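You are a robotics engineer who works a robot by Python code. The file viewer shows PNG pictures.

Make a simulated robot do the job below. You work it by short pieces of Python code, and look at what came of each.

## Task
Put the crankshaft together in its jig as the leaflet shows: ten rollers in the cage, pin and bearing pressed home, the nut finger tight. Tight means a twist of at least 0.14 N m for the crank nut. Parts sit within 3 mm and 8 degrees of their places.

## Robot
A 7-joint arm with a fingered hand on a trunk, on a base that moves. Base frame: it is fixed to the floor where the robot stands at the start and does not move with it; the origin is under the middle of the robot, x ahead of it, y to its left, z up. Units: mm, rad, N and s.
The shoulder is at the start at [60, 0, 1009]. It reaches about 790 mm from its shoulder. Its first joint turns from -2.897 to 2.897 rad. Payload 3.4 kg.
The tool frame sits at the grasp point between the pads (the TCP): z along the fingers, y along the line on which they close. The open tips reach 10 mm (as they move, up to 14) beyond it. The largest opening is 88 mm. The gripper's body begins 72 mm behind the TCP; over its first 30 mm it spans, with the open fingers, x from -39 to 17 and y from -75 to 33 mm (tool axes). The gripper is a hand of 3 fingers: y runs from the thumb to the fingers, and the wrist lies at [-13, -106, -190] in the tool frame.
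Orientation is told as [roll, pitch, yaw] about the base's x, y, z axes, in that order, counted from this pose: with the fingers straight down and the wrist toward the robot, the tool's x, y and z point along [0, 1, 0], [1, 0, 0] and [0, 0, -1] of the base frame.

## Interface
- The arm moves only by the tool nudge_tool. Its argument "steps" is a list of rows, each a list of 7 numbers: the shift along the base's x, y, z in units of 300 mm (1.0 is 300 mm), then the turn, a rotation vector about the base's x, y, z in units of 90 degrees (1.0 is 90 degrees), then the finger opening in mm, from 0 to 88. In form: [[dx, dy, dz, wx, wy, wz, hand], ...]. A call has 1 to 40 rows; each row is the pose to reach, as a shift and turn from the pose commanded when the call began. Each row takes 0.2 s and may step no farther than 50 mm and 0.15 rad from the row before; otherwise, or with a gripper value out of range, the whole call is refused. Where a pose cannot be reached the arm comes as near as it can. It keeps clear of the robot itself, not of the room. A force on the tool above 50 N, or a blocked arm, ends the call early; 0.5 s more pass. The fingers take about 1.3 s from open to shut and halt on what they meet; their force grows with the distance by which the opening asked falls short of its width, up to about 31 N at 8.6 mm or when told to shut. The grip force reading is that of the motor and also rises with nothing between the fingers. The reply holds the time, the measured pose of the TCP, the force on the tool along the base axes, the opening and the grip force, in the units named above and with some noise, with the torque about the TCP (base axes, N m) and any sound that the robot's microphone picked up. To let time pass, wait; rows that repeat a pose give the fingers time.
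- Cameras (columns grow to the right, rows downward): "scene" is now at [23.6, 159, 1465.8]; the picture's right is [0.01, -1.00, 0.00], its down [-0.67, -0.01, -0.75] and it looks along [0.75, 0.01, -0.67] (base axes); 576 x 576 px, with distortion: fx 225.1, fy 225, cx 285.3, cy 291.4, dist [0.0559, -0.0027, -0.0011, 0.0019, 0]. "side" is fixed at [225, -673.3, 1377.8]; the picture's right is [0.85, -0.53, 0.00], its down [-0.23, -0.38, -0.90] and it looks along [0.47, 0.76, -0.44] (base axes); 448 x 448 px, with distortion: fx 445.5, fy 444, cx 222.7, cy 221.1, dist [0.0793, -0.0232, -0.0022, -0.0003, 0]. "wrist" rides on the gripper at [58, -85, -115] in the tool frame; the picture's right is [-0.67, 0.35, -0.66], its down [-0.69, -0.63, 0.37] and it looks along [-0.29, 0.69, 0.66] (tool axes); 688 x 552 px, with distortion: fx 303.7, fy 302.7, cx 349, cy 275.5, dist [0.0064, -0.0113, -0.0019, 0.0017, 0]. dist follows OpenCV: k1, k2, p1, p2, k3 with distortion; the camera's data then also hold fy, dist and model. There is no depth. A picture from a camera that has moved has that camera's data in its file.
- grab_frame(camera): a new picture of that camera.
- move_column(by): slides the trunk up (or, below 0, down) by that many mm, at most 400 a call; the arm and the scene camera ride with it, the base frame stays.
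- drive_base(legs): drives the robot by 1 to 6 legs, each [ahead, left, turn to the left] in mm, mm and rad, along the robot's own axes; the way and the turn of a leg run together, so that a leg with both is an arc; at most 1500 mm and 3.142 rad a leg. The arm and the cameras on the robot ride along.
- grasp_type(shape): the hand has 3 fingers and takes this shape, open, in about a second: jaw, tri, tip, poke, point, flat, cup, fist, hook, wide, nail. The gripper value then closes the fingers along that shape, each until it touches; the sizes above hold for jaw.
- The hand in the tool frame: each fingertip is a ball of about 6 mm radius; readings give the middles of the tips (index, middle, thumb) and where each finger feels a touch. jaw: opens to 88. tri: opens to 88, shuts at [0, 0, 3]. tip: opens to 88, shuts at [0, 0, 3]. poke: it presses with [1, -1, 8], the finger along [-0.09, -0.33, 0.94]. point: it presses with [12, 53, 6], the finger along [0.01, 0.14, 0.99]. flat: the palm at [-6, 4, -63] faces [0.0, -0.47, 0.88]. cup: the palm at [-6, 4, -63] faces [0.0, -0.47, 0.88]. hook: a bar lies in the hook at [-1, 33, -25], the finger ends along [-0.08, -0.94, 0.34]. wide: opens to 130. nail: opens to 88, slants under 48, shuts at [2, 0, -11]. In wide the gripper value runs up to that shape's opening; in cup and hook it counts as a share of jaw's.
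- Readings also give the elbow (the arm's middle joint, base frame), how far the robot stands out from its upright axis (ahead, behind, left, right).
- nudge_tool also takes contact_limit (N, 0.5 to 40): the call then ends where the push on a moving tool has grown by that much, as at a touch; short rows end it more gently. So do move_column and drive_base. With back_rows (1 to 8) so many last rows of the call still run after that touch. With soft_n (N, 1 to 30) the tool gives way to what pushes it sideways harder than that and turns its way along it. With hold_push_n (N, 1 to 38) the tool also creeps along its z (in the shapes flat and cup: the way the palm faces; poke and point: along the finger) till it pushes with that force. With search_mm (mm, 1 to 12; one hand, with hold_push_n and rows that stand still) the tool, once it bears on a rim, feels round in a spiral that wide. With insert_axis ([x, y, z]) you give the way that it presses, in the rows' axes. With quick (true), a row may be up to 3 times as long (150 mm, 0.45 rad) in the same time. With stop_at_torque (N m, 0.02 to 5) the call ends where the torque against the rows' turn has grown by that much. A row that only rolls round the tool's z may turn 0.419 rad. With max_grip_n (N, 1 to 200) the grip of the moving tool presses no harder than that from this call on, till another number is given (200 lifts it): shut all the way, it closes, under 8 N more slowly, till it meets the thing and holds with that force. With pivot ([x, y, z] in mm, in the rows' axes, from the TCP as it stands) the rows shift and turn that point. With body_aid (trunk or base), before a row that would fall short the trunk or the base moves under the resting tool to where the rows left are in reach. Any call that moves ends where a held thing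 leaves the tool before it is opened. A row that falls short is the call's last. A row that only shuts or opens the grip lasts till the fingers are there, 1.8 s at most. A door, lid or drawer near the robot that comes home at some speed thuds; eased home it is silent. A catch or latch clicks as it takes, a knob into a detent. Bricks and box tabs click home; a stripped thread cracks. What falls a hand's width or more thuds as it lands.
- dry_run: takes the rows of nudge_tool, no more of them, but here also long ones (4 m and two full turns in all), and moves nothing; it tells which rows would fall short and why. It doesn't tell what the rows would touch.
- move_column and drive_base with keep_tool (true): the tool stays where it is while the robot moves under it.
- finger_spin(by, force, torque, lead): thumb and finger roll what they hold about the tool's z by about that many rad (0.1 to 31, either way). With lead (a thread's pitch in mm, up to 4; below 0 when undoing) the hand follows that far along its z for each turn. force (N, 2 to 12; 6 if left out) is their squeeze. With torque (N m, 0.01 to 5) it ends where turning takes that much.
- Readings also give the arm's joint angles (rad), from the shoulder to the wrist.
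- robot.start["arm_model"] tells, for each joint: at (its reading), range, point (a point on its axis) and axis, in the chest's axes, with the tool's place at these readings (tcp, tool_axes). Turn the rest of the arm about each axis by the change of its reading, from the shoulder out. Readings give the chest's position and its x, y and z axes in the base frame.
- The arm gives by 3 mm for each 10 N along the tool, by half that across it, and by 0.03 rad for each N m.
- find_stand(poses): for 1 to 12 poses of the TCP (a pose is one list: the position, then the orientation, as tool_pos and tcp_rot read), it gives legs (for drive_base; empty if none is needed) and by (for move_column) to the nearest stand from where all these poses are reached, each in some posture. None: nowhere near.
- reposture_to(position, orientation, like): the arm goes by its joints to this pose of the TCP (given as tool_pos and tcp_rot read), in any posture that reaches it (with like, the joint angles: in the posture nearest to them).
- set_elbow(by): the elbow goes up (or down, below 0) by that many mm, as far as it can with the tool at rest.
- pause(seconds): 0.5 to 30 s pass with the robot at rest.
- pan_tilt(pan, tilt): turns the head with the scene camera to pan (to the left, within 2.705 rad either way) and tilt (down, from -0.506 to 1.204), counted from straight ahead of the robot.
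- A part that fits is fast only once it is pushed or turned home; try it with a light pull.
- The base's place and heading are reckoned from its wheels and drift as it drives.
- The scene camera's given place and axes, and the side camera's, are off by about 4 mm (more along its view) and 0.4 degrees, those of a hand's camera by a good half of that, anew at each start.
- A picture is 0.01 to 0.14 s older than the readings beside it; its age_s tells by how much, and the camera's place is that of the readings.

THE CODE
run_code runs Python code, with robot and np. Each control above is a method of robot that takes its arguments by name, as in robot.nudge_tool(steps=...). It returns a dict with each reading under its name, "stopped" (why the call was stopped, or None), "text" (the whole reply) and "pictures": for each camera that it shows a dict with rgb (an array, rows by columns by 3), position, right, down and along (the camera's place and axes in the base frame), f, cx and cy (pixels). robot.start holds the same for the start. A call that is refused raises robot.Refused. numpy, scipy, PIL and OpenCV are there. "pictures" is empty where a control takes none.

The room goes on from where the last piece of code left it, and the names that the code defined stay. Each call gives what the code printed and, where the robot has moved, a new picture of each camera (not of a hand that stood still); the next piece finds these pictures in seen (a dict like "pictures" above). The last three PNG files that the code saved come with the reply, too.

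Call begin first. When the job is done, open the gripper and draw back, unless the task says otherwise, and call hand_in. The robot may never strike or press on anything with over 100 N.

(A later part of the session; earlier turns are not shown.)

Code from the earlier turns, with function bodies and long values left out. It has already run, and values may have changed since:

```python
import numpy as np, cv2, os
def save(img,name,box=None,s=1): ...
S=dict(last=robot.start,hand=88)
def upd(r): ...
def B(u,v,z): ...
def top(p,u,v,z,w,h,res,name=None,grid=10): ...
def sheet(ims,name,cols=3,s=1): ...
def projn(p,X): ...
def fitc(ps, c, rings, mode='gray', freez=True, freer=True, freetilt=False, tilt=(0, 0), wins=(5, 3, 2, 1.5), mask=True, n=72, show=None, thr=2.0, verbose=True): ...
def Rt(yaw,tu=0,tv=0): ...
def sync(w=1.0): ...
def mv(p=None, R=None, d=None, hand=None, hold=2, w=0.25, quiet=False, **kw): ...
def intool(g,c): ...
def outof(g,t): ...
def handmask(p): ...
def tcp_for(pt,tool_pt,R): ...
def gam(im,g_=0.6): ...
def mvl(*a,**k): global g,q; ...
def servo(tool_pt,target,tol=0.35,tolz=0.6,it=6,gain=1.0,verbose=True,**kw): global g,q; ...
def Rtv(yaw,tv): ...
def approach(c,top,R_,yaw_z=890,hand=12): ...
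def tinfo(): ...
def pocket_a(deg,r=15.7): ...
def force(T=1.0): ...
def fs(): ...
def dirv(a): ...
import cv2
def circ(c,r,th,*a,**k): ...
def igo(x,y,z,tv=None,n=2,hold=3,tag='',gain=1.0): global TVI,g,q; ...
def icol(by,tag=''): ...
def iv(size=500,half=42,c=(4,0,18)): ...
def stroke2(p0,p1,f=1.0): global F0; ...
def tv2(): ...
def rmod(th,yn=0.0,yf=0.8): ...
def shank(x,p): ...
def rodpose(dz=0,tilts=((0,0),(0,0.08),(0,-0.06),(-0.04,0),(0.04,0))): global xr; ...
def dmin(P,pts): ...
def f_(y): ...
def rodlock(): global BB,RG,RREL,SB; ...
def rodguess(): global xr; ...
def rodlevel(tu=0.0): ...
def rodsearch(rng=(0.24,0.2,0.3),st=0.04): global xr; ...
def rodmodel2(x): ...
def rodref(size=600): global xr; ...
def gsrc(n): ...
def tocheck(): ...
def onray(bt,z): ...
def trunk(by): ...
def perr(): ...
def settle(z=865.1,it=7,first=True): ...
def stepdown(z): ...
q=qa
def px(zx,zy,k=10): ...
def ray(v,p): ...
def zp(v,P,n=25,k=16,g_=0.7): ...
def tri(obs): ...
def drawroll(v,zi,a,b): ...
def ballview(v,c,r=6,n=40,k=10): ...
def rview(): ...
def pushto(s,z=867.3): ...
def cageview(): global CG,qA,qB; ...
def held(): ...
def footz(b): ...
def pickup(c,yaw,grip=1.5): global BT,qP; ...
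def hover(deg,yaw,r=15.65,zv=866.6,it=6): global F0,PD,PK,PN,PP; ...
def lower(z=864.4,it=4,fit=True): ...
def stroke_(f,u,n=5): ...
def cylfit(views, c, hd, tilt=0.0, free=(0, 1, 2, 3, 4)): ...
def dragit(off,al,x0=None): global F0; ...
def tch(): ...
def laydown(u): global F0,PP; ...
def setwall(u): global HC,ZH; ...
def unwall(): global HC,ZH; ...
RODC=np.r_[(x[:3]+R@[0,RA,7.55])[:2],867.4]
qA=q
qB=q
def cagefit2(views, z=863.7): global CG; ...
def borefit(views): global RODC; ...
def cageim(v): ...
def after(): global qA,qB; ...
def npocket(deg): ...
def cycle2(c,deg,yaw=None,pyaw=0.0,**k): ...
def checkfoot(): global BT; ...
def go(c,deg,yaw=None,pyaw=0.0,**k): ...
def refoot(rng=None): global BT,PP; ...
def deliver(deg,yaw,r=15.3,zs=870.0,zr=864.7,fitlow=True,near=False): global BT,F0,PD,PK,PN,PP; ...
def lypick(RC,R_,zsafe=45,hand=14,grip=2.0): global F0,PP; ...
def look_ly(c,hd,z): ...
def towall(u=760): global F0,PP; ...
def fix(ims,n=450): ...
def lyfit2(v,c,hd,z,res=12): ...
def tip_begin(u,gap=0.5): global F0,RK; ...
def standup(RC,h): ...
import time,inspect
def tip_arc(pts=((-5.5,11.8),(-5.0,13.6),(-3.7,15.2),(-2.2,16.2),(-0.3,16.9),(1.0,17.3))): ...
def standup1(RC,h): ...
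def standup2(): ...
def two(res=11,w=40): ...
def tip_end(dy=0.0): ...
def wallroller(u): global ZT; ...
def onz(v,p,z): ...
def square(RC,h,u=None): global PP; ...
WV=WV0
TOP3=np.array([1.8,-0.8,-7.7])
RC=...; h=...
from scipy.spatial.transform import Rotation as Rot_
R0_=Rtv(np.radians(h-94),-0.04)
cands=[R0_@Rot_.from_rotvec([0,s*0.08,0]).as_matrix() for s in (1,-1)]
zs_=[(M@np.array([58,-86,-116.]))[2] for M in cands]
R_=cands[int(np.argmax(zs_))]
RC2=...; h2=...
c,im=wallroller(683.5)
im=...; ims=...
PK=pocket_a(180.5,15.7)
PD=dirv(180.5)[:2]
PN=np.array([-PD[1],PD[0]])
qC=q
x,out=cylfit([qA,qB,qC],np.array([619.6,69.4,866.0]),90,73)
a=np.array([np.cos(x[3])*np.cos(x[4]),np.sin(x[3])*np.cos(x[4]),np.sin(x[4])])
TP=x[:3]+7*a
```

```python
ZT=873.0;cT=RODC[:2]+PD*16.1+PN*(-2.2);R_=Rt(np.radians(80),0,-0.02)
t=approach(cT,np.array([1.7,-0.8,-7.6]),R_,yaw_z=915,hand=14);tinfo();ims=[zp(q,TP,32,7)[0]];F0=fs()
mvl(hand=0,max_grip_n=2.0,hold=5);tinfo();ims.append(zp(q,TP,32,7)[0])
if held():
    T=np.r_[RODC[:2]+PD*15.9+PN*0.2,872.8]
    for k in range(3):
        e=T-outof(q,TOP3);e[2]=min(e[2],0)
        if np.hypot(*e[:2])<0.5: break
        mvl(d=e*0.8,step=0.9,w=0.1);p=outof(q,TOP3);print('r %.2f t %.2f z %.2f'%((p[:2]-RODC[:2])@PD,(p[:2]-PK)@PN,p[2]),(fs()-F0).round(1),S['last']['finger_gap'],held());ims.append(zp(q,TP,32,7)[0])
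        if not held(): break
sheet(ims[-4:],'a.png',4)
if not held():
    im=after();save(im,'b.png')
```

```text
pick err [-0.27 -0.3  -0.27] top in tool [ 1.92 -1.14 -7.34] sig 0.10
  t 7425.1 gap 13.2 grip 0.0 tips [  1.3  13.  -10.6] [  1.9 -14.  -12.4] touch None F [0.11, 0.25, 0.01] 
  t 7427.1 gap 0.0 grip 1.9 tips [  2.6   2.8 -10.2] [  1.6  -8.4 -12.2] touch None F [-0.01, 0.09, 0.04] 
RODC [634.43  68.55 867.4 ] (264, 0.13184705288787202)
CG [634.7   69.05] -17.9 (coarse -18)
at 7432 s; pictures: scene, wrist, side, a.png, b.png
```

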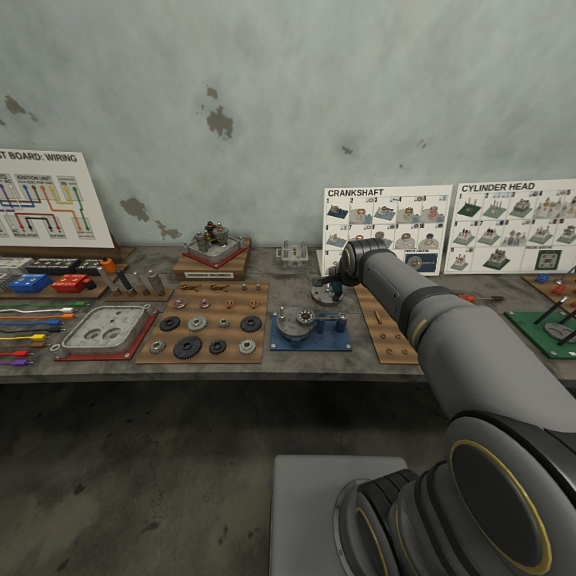

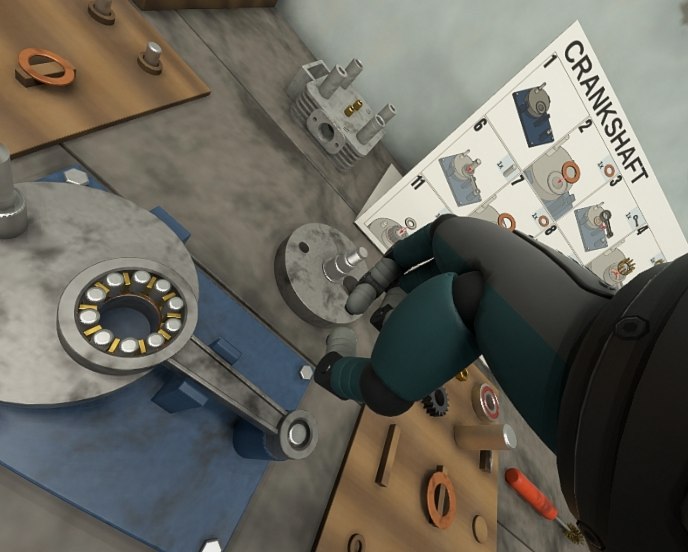

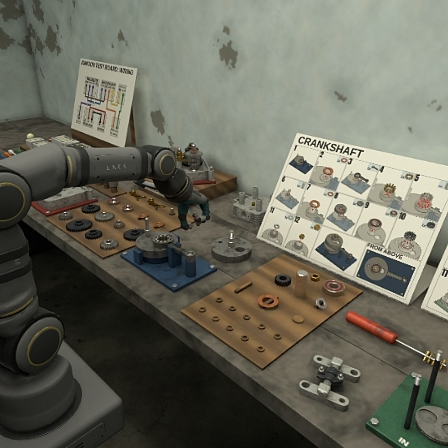

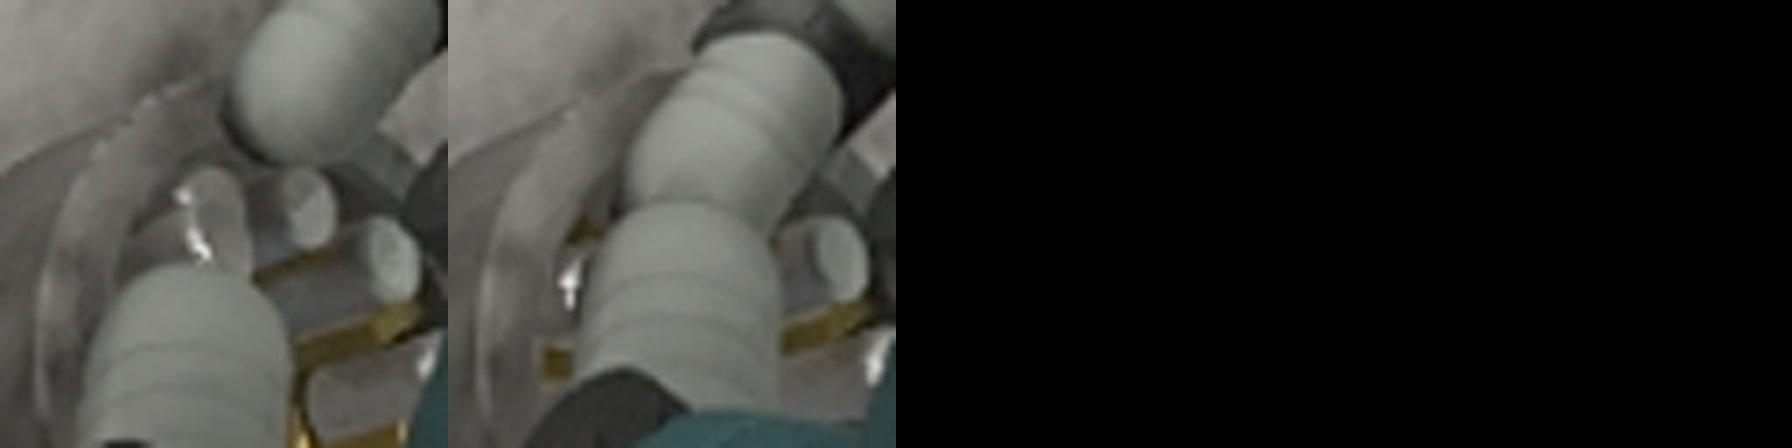

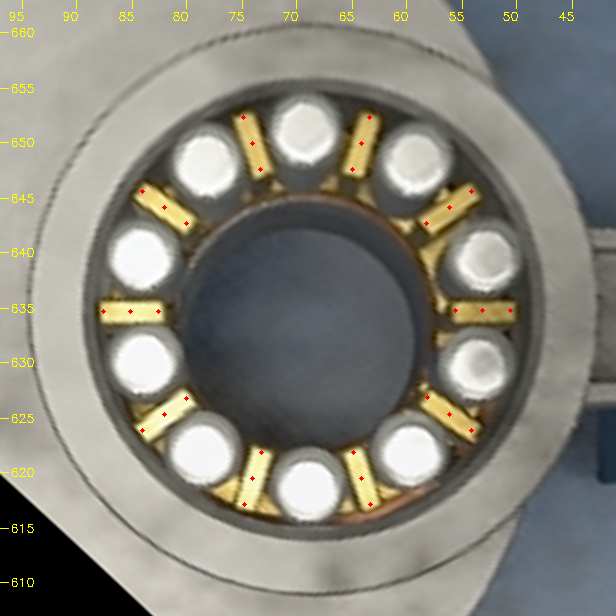

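```python
mvl((790,-60,925),step=40);w1=q;mvl((835,-70,915),step=40);w2=q
mvl((800,-250,940),step=45);p1=q;mvl((835,-315,935),step=40);p2=q
print([v['sig'] for v in (w1,w2,p1,p2)])
G=lambda v,u,vv,z,w,res: np.array(gam(top(v,u,vv,z,w,w,res,grid=5 if w<70 else 10),0.8))
sheet([G(p1,750.7,-255,864,40,11),G(p2,750.7,-255,864,40,11),G(p1,815,-293,818,55,8),G(p2,815,-293,818,55,8),G(p1,762,-196,816,55,8),G(p2,762,-196,816,55,8),G(p1,826,-239,814,40,11),G(p2,826,-239,814,40,11)],'a.png',4)
sheet([G(w1,783,-15,819,120,7.5),G(w2,783,-15,819,120,7.5)],'b.png',2)
```

```text
at [ 809.79 -272.28  937.69] cmd [ 809.8  -272.9   937.13] t 7437.2 gap 11.1 grip 0.1 tips [[1.7, 11.4, -11.0], [-7.3, -2.2, -38.7], [2.4, -13.4, -11.9]] touch None F [0.3, -0.3, -0.4] T [-0.01, -0.01, 0.03] stop None
[np.float64(0.06915098616979258), np.float64(0.07189286290208961), np.float64(0.0974595149256296), np.float64(0.09952792782881371)]
at 7437 s; pictures: scene, wrist, side, a.png, b.png
```

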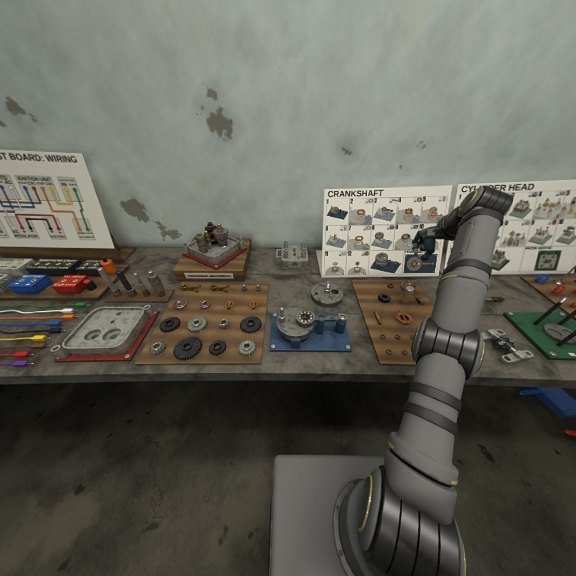

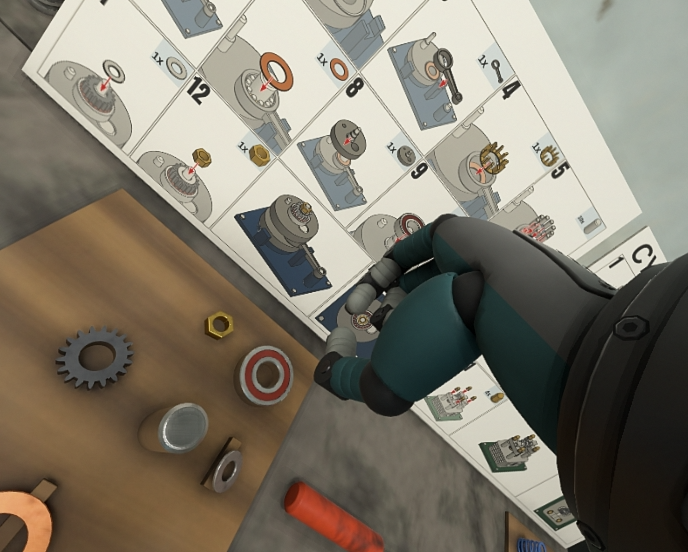

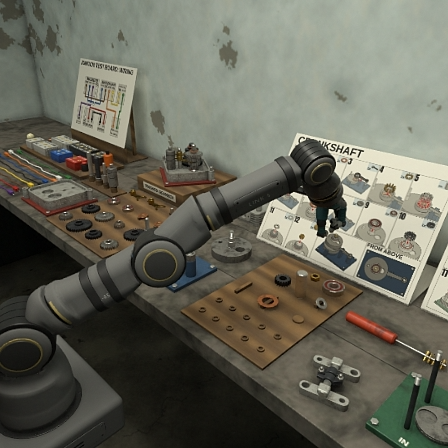

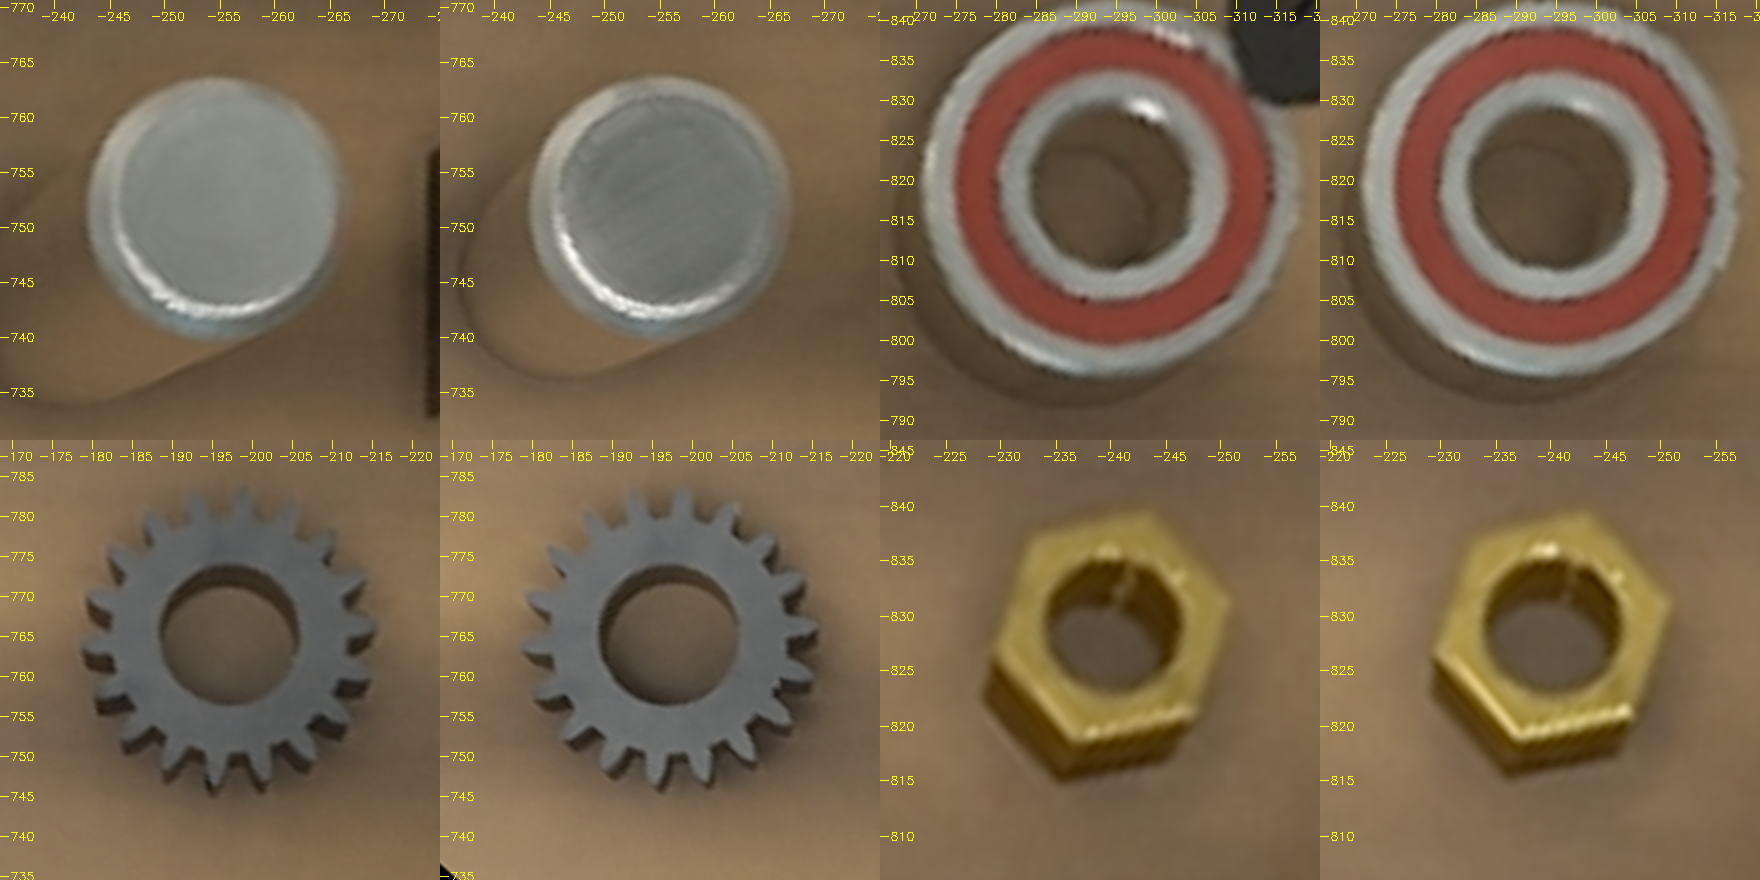

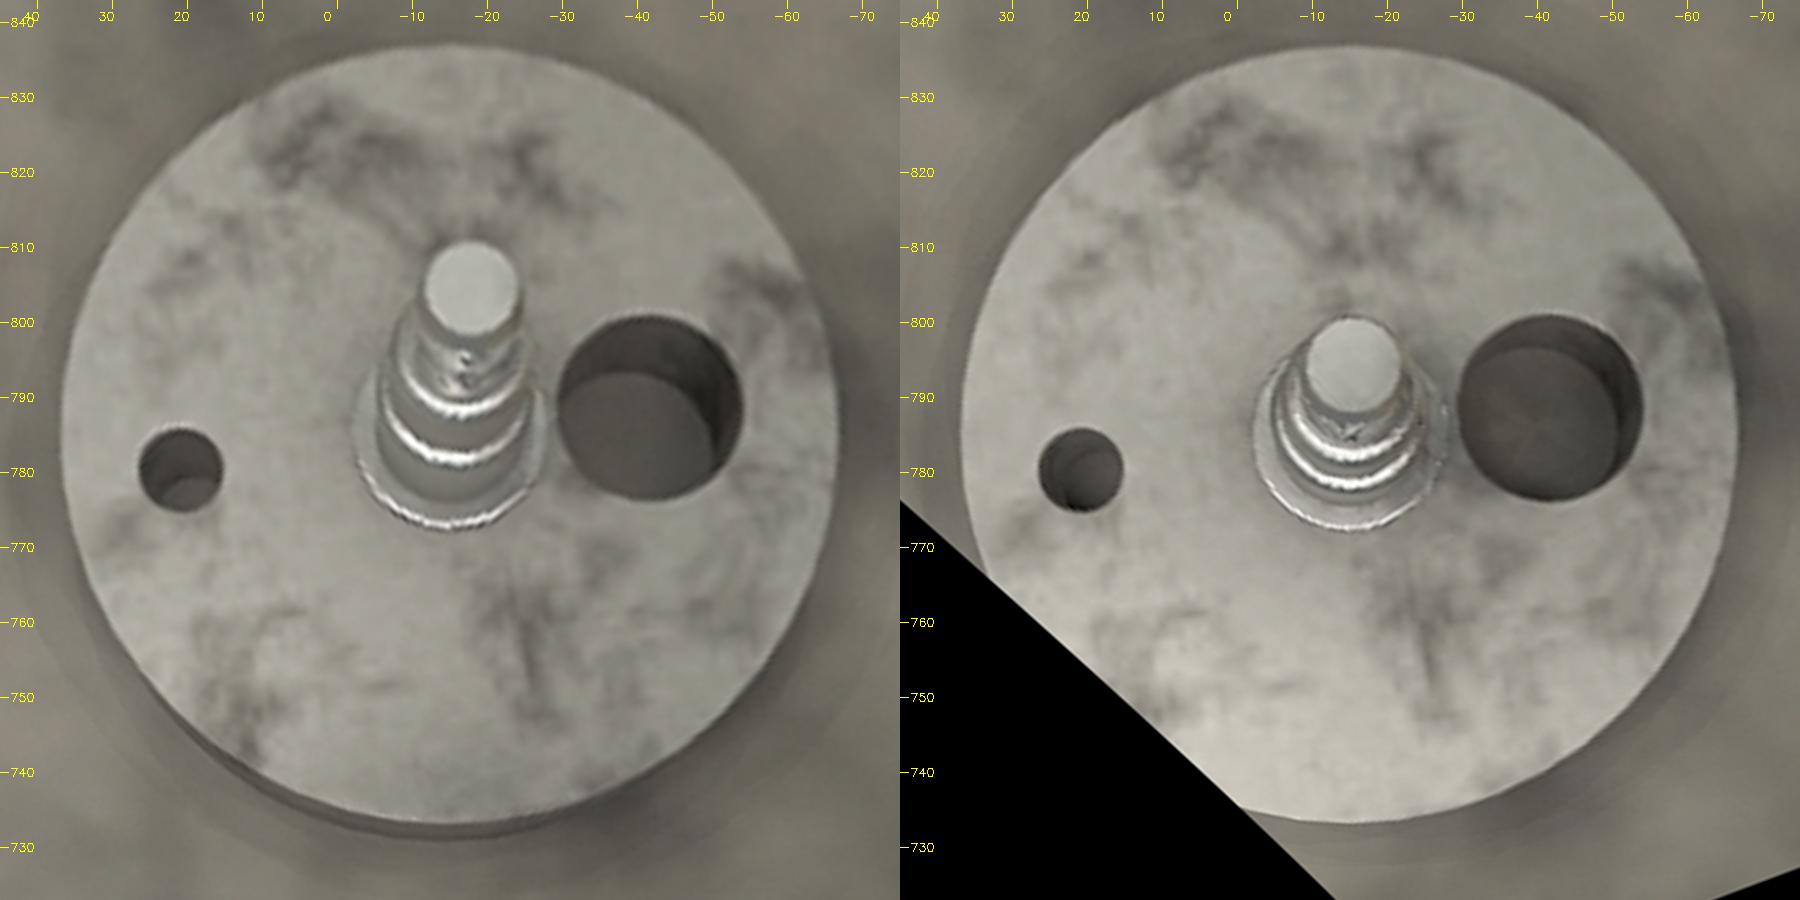

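```python
PPt=np.array([0,-0.6,2.7])
def shape(s):
    r=upd(robot.grasp_type(shape=s));S['hand']=88;sync()
def grasp(c,R_,PPx,hand,grip,zs=35,tol=0.5):
    global F0
    c=np.array(c,float);mvl(tcp_for(c+[0,0,zs],PPx,R_),R_,hand=hand,max_grip_n=30,astep=0.14,step=35,hold=1);mvl(d=c+[0,0,14]-outof(q,PPx),step=12,hold=1);F0=fs()
    mvl(d=c-outof(q,PPx),step=5,contact_limit=5);e=servo(PPx,c,tol=tol,tolz=0.8,it=4,verbose=False,gain=0.85) if (fs()-F0)[2]<4 else c-outof(q,PPx)
    print('grasp err',e,'F',(fs()-F0).round(1),'sig %.2f'%q['sig']);mvl(hand=0,max_grip_n=grip,hold=5);tinfo()
def ov(v,circs,P,n=70,k=5):
    im,(x0,y0,k)=zp(v,np.array(P,float),n,k);im=np.array(im);th=np.linspace(0,2*np.pi,48,endpoint=False)
    for c,r,col_ in circs:
        for p in projn(v,np.array([B(c[0]+r*np.cos(t),c[1]+r*np.sin(t),c[2]) for t in th])): cv2.circle(im,(int((p[0]-x0+.5)*k),int((p[1]-y0+.5)*k)),1,col_,-1)
    return im
RED,GRN=(255,0,0),(0,255,0)
mvl((770,-255,930),Rt(0,0,0),hold=0);shape('tip')
PIN=np.array([752.3,-255.7,805.8]);grasp(PIN+[0,0,47],Rt(0,0,0),PPt,42,14)
PB=intool(q,PIN);print('PB',PB);i0=ov(q,[(PIN+[0,0,2],12,RED),(PIN+[0,0,58.2],9.8,RED)],PIN+[0,0,30],80,5)
mvl(d=(0,0,85),step=17,hold=0);mvl(tcp_for(np.r_[680,20,885],PB,Rt(0,0,0)),step=30,hold=0);HCp=np.array([634.45,68.8])
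mvl(d=np.r_[HCp,874]-outof(q,PB),step=15);servo(PB,np.r_[HCp,871],tol=0.5,tolz=1,it=3,verbose=False);tinfo()
b=outof(q,PB);i1=ov(q,[(b+[0,0,2],12,RED),(b+[0,0,58.2],9.8,RED),(np.r_[HCp,867.4],19.25,GRN)],b+[0,0,25],80,5)
sheet([i0,i1],'a.png',2)
```

```text
grasp err [-0.15  0.23 -0.34] F [0.1 0.5 0.4] sig 0.07
  t 7446.9 gap 16.8 grip 14.1 tips [-0.1 12.1  3.5] [  0.5 -17.    2.1] touch [[-0.1, 9.6, 2.7], None, [-0.7, -13.2, 2.2]] F [-0.16, 0.03, 0.07] 
PB [ 0.07 -0.88 49.79]
  t 7453.9 gap 17.4 grip 13.7 tips [-0.1 12.1  3.5] [ -0.6 -16.8   2.5] touch [[-0.2, 10.8, 3.5], None, [-0.4, -13.1, 2.4]] F [0.26, -0.57, -2.1] 
at 7454 s; pictures: scene, wrist, side, a.png
```

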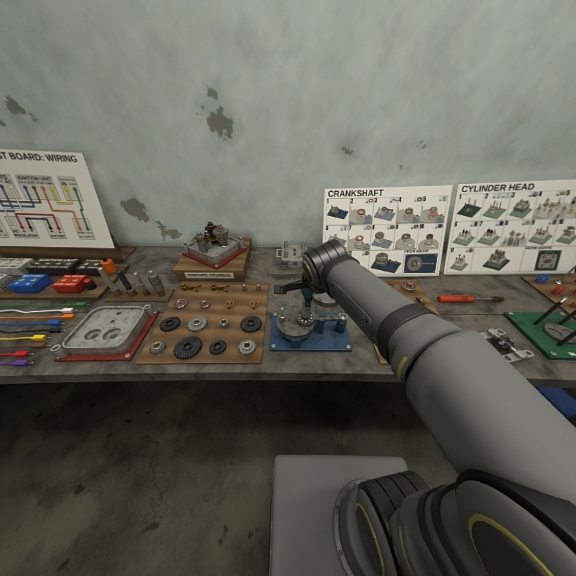

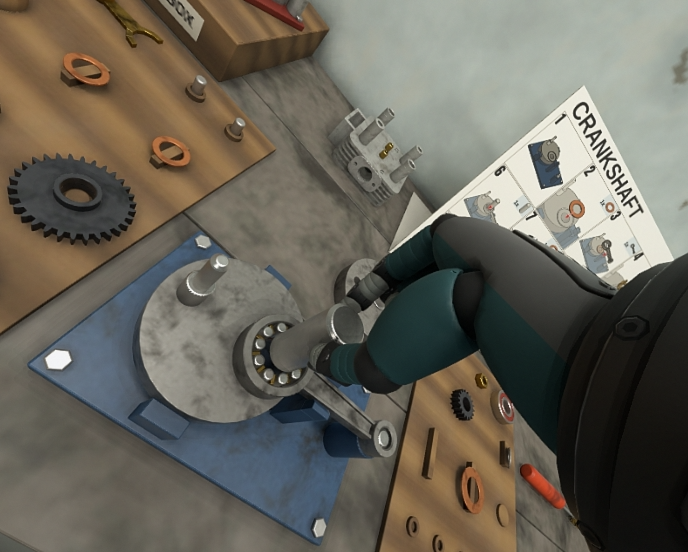

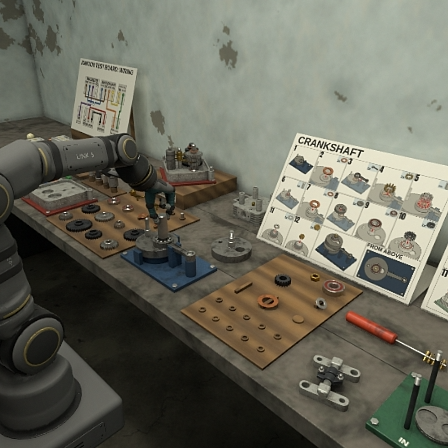

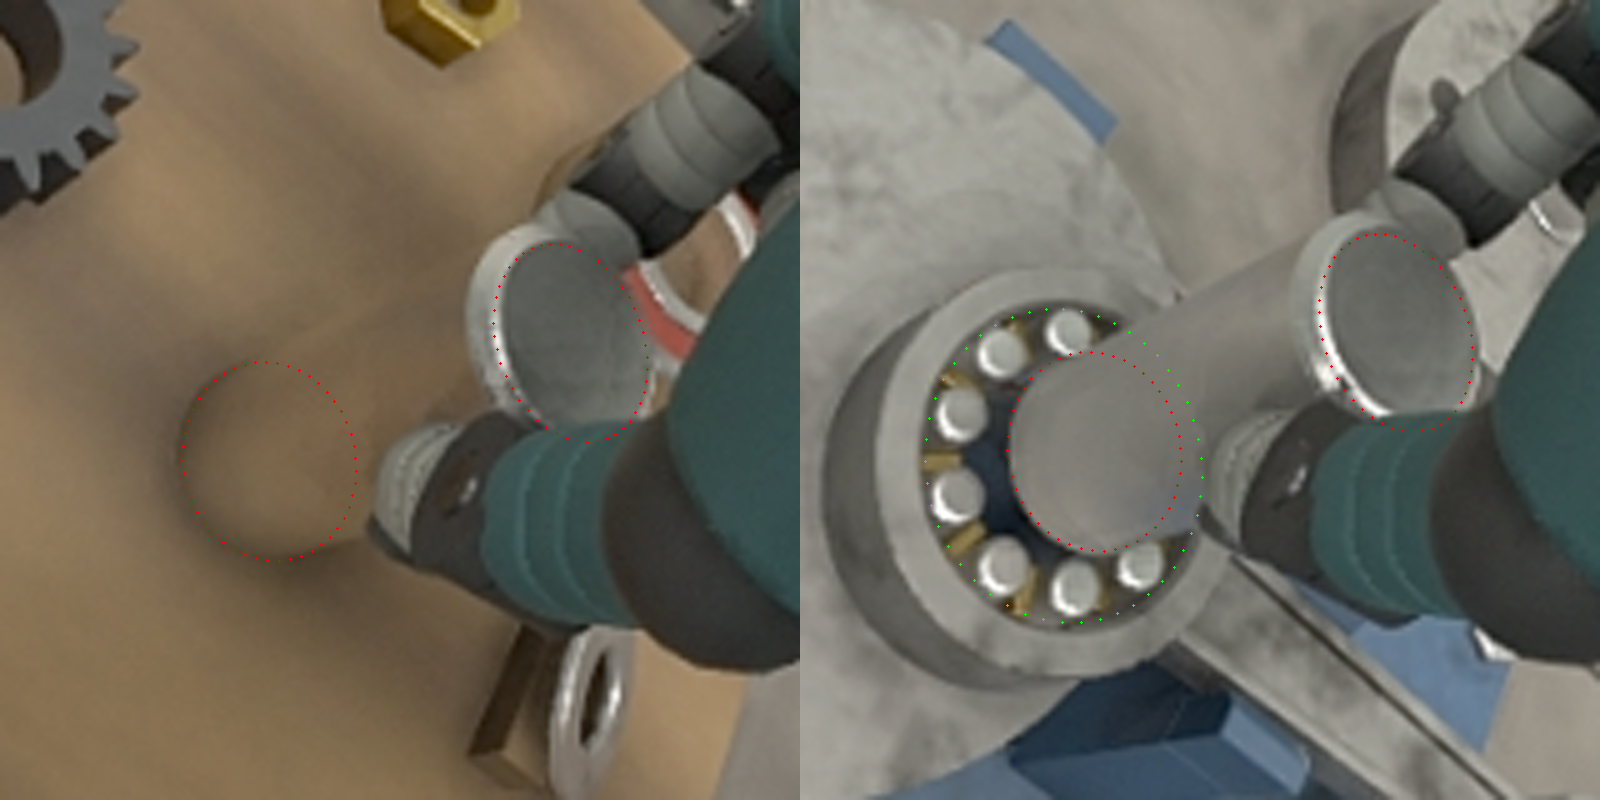

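```python
def lower(P_,xy,zend,dz=4,fmax=9,n=14,tag=''):
    for k in range(n):
        b=outof(q,P_)
        if b[2]<zend+0.4: return True
        e=np.clip((np.array(xy)-b[:2])*0.7,-1.2,1.2);mvl(d=np.r_[e,-min(dz,b[2]-zend+0.2)],step=2,hold=1);F=fs()-F0;b=outof(q,P_);print(tag,(b-np.r_[xy,0]).round(2),F.round(1),S['last'].get('stopped') or '')
        if F[2]>fmax or np.hypot(*F[:2])>fmax: return False
    return False
F0=force(0.5);ok=lower(PB,HCp,864,dz=2.5,n=5)
if ok: ok=lower(PB,HCp,830.5,dz=4.5,n=10)
b=outof(q,PB); save(ov(q,[(b+[0,0,58.2],9.8,RED),(np.r_[HCp,867.4],19.25,GRN)],b+[0,0,40],70,5),'a.png'); tinfo()
```

```text
[  0.07   0.55 868.32] [ 0.4 -0.1  0.6] 
 [  0.37  -0.13 865.03] [ 0.2 -0.1  0.5] 
 [ -0.53   0.19 864.03] [-0.3  0.6 -0. ] 
 [ -0.31   0.36 860.03] [ 0.2 -0.7  0.3] 
 [ -0.05  -0.38 855.29] [ 0.6  0.6 -0.1] 
 [  1.07  -0.16 851.39] [-0.5 -0.7 -1. ] 
 [  0.45   0.07 847.29] [1.  0.7 2.7] 
 [ -0.88  -0.22 842.93] [ 1.3 -0.5  3.5] 
 [ -0.19  -0.1  839.32] [-0.6  0.1  4.1] 
 [  0.4    0.3  837.34] [-1.1  0.3 10.9] 
  t 7463.4 gap 13.5 grip 13.8 tips [-0.1 10.2  3.2] [  0.2 -12.6   2.5] touch [[0.2, 10.7, 2.8], None, [0.2, -13.0, 1.4]] F [-1.5, 0.0, 8.7] 
at 7463 s; pictures: scene, wrist, side, a.png
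```

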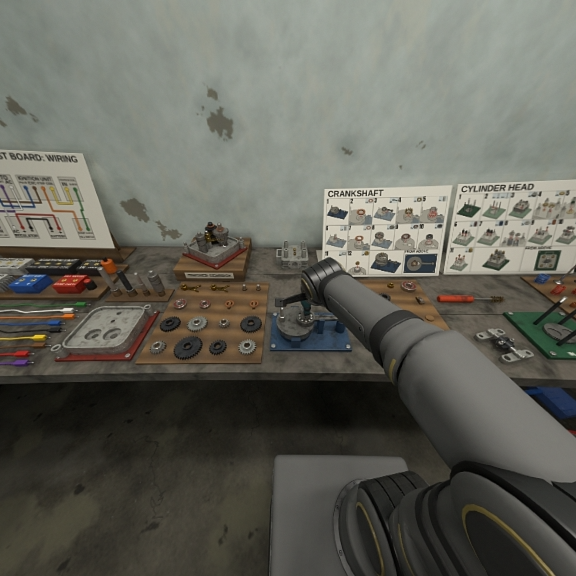

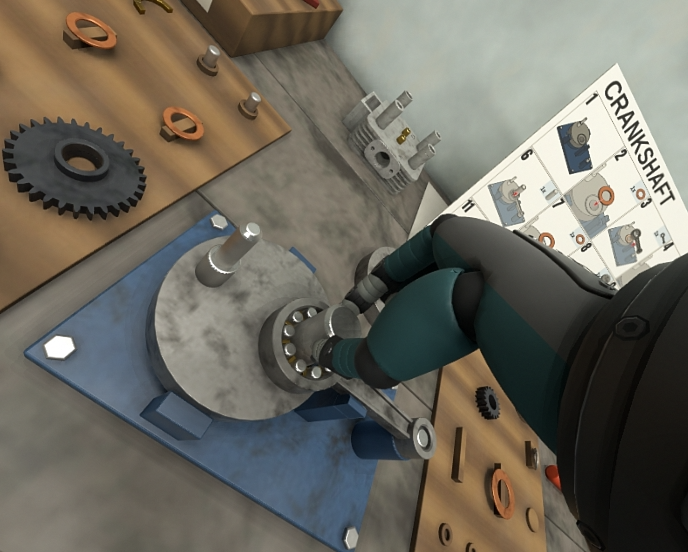

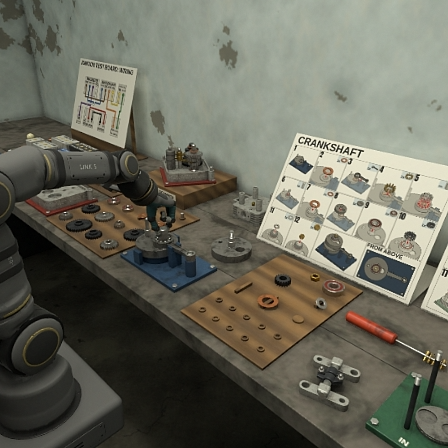

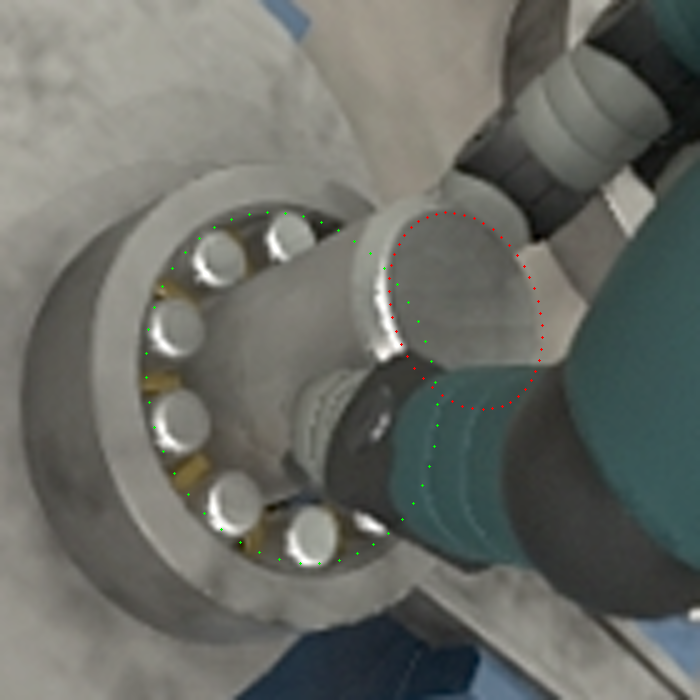

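```python
mv(hand=42,hold=3,max_grip_n=30,quiet=True);mvl(d=(0,0,38),step=12,hold=0);shape('jaw');mvl(hand=0,max_grip_n=10,hold=3);tinfo()
JT=np.array([-1.3,1.0,9.0])
mvl(d=np.r_[HCp,899]-outof(q,JT),step=8);F0=fs()
mvl(d=(0,0,-8),step=2,contact_limit=3);print('touch',outof(q,JT),(fs()-F0).round(1));tinfo()
def pushlog(P_,n,dz,fmax):
    for k in range(n):
        mvl(d=(0,0,-dz),step=1,hold=2,w=0);F=fs()-F0;print(' z %.2f'%outof(q,P_)[2],F.round(1),S['last'].get('sound') or '',S['last'].get('stopped') or '')
        if F[2]>fmax or S['last'].get('stopped'): break
pushlog(JT,10,2.5,38); tinfo(); save(zp(q,np.r_[HCp,885],70,5)[0],'a.png'); print(S['last']['text'][-300:])
```

```text
t 7473.8 gap 0.1 grip 9.5 tips [5.8 0.5 3.4] [-0.8 -5.4  3. ] touch None F [0.02, 0.1, -0.08] 
at [632.66  70.87 903.93] cmd [633.64  70.51 903.84] t 7476.9 gap 0.1 grip 9.9 tips [[3.0, 2.8, 3.1], [-9.1, 1.2, 2.8], [-1.7, -3.5, 1.7]] touch None F [0.2, 0.3, 0.9] T [0.0, 0.01, 0.03] stop stopped in row 5: the force on the tool changed by as much as was asked; the commanded pose now lies on the row's line, as far along as the tool got
touch [635.59  69.23 895.4 ] [0.2 0.3 1.2]
  t 7476.9 gap 0.1 grip 9.9 tips [3.  2.8 3.1] [-1.7 -3.5  1.7] touch None F [0.2, 0.3, 0.9] stopped in row 5: the force on the tool changed by as much as was asked; the commanded pose now lies on the row's line, as far along as the tool got
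 z 895.21 [-1.  -0.9  5.2]  
 z 895.07 [-1.1  0.6  9.6]  
 z 894.16 [-2.1 -0.1 14.3]  
 z 889.99 [-0.2  0.2  9.4]  
 z 889.02 [-1.4 -0.6 12.4]  
 z 888.91 [-0.8 -0.1 16.9]  
 z 888.82 [-2.9 -0.4 23.9]  
 z 888.76 [-3.5 -0.8 28.2]  
 z 888.77 [-4.2 -2.7 34.4]  
 z 888.70 [-4.3 -3.3 38.7]  
  t 7488.3 gap 0.1 grip 10.0 tips [3.9 0.2 2.5] [-1.6  0.4  1.1] touch [[3.8, 1.4, 5.9], None, [-0.6, -2.2, 7.1]] F [-3.41, -4.2, 38.39] 
wn, up): [-338.0, 252.0]
robot x, y, heading: [198.4, 5.4, 0.224]
stands out: [476.0, 267.0, 274.0, 268.0]
chest position: [197.9, 3.9, 864.9]
chest axes: [[0.9745, 0.2242, 0.0036], [-0.2242, 0.9746, 0.0003], [-0.0035, -0.0011, 1.0]]
head pan, tilt: [0.002, 0.73]
stops so far: 2, the hardest at 64 N
at 7488 s; pictures: scene, wrist, side, a.png
```

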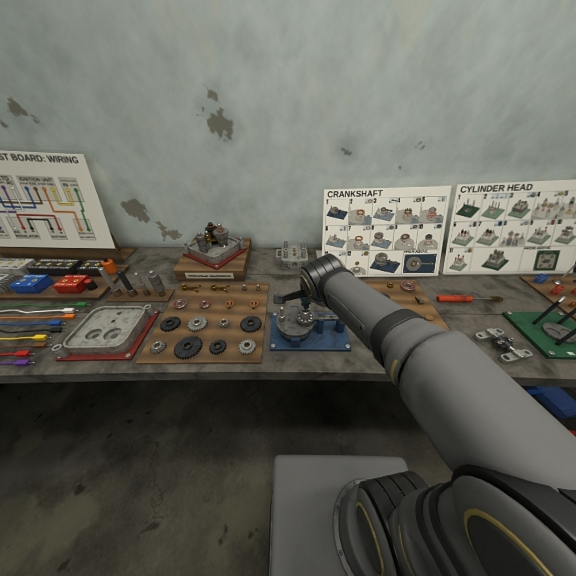

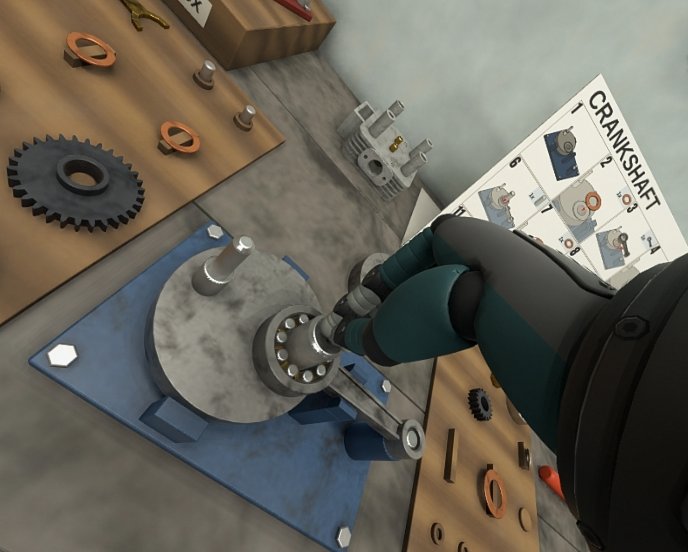

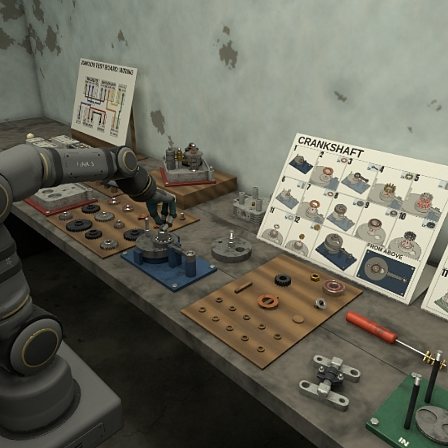

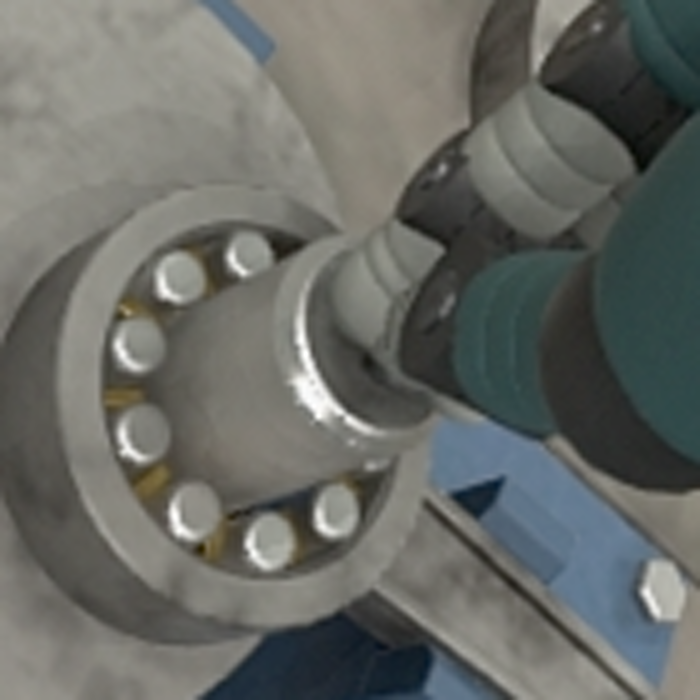

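```python
mv(d=(0,0,45),step=10,hold=0,quiet=True);shape('nail');mvl((735,-265,900),Rt(0,0,0),hand=49,max_grip_n=30,step=45);v1=q
x=fitc([v1],(678.6,-225.7,815.4),[(21.85,1),(12.3,-1)],freez=False,freer=False,mask=False,wins=(6,3,2));WC=x[:3].copy()
WP=np.array([1.5,-0.2,-5.7]);R_=Rt(np.radians(30),0,-0.02);grasp(WC,R_,WP,49,5,zs=25,tol=0.7);i0=ov(q,[(WC,21.85,RED)],WC,75,4)
mvl(d=(0,0,14),step=5,hold=1);tinfo();b=outof(q,WP)
x=fitc([q],b,[(21.85,0),(12.3,0)],freez=True,freer=False,freetilt=True,mask=handmask(q),wins=(6,3,2));i1=ov(q,[(b,21.85,RED),(x[:3],12.3,GRN)],b,75,4);print(intool(q,x[:3]))
sheet([i0,i1],'a.png',2)
```

```text
c [ 678.73 -225.94  815.4 ] tilt [0. 0.] dia [43.7 24.6] n 137 med 0.62
grasp err [ 0.2  -0.15 -0.42] F [-1.1  0.3 -0.1] sig 0.29
  t 7501.2 gap 1.1 grip 4.8 tips [  3.3   3.2 -10.1] [  2.3 -12.  -10.7] touch [[1.3, 0.1, -5.2], None, [2.8, -8.4, -6.0]] F [-0.04, 0.09, 0.29] 
  t 7502.6 gap 0.9 grip 4.6 tips [ 2.7  4.  -8.3] [  2.3 -12.  -10.7] touch [[1.1, 0.9, -3.7], None, [2.9, -8.4, -6.8]] F [0.4, 0.6, -0.5] 
c [ 719.66 -205.92  765.77] tilt [ -21.45 -102.16] dia [43.7 24.6] n 53 med 0.24
[-1.14 43.8  59.75]
at 7503 s; pictures: scene, wrist, side, a.png
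```

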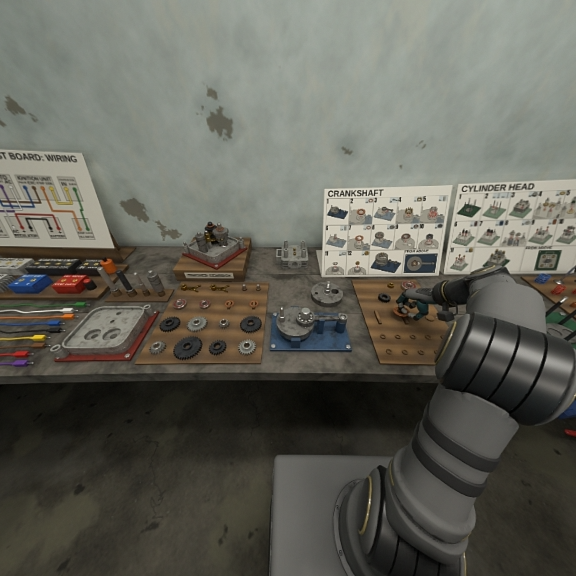

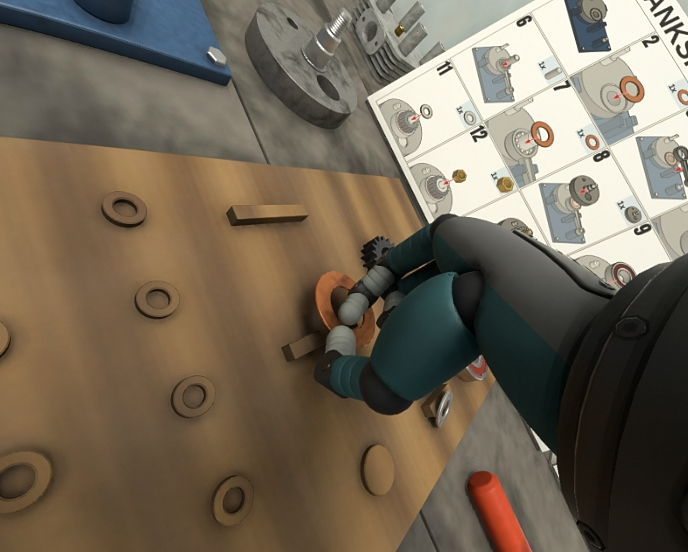

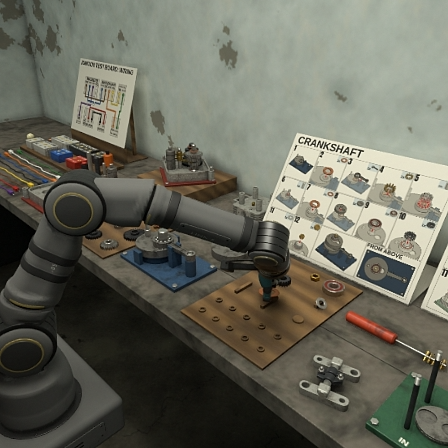

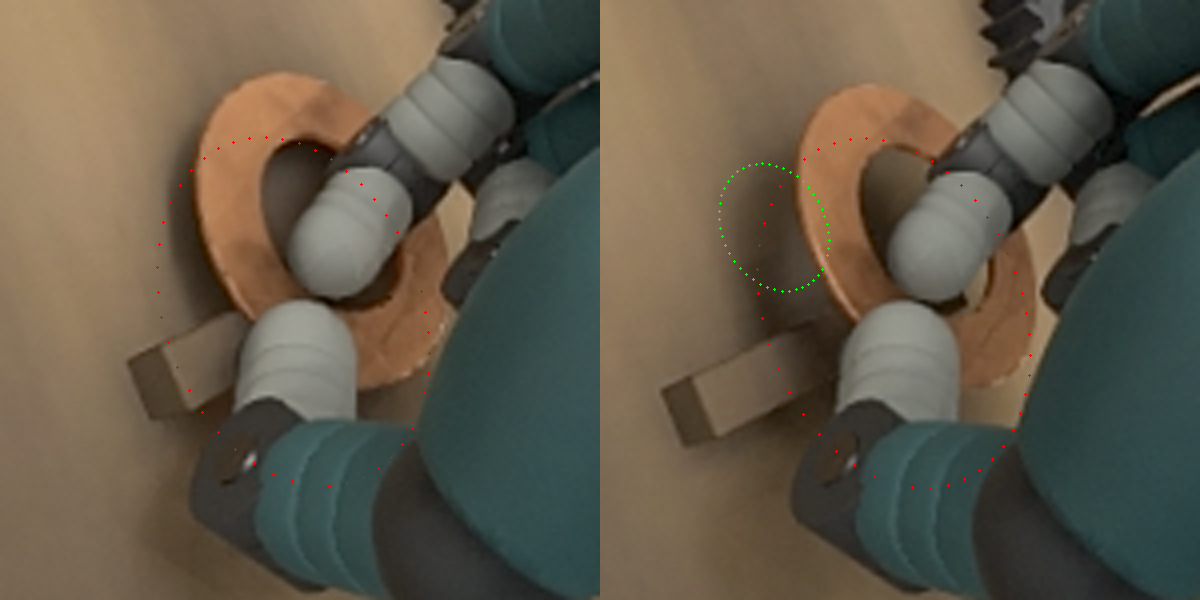

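```python
best=[]
for dz in (0,-3,3):
    b=outof(q,np.array([2,13,-5.0+dz]))
    x=fitc([q],b,[(21.85,1),(12.3,-1)],freez=True,freer=False,freetilt=True,mask=cv2.erode(handmask(q),np.ones((3,3),np.uint8)),wins=(8,5,3,2));best.append(x);print(intool(q,x[:3]))
th=np.linspace(0,2*np.pi,60);ims=[]
for x in best:
    im,(x0,y0,k)=zp(q,b,75,4);im=np.array(im)
    for r_ in (21.85,12.3):
        for p in projn(q,circ(x[:3],r_,th,x[3:5],0)): cv2.circle(im,(int((p[0]-x0+.5)*k),int((p[1]-y0+.5)*k)),1,GRN,-1)
    ims.append(im)
sheet(ims,'a.png',3)
```

```text
c [ 698.11 -217.27  820.51] tilt [-4.44  2.66] dia [43.7 24.6] n 26 med 0.13
[-0.76 20.8   4.43]
c [ 794.48 -183.22  710.33] tilt [75.6  -9.91] dia [43.7 24.6] n 49 med 0.33
[-18.39 118.55 117.21]
c [ 698.04 -217.3   821.24] tilt [-6.16  1.55] dia [43.7 24.6] n 27 med 0.15
[-0.75 20.74  3.69]
at 7503 s; pictures: a.png
```

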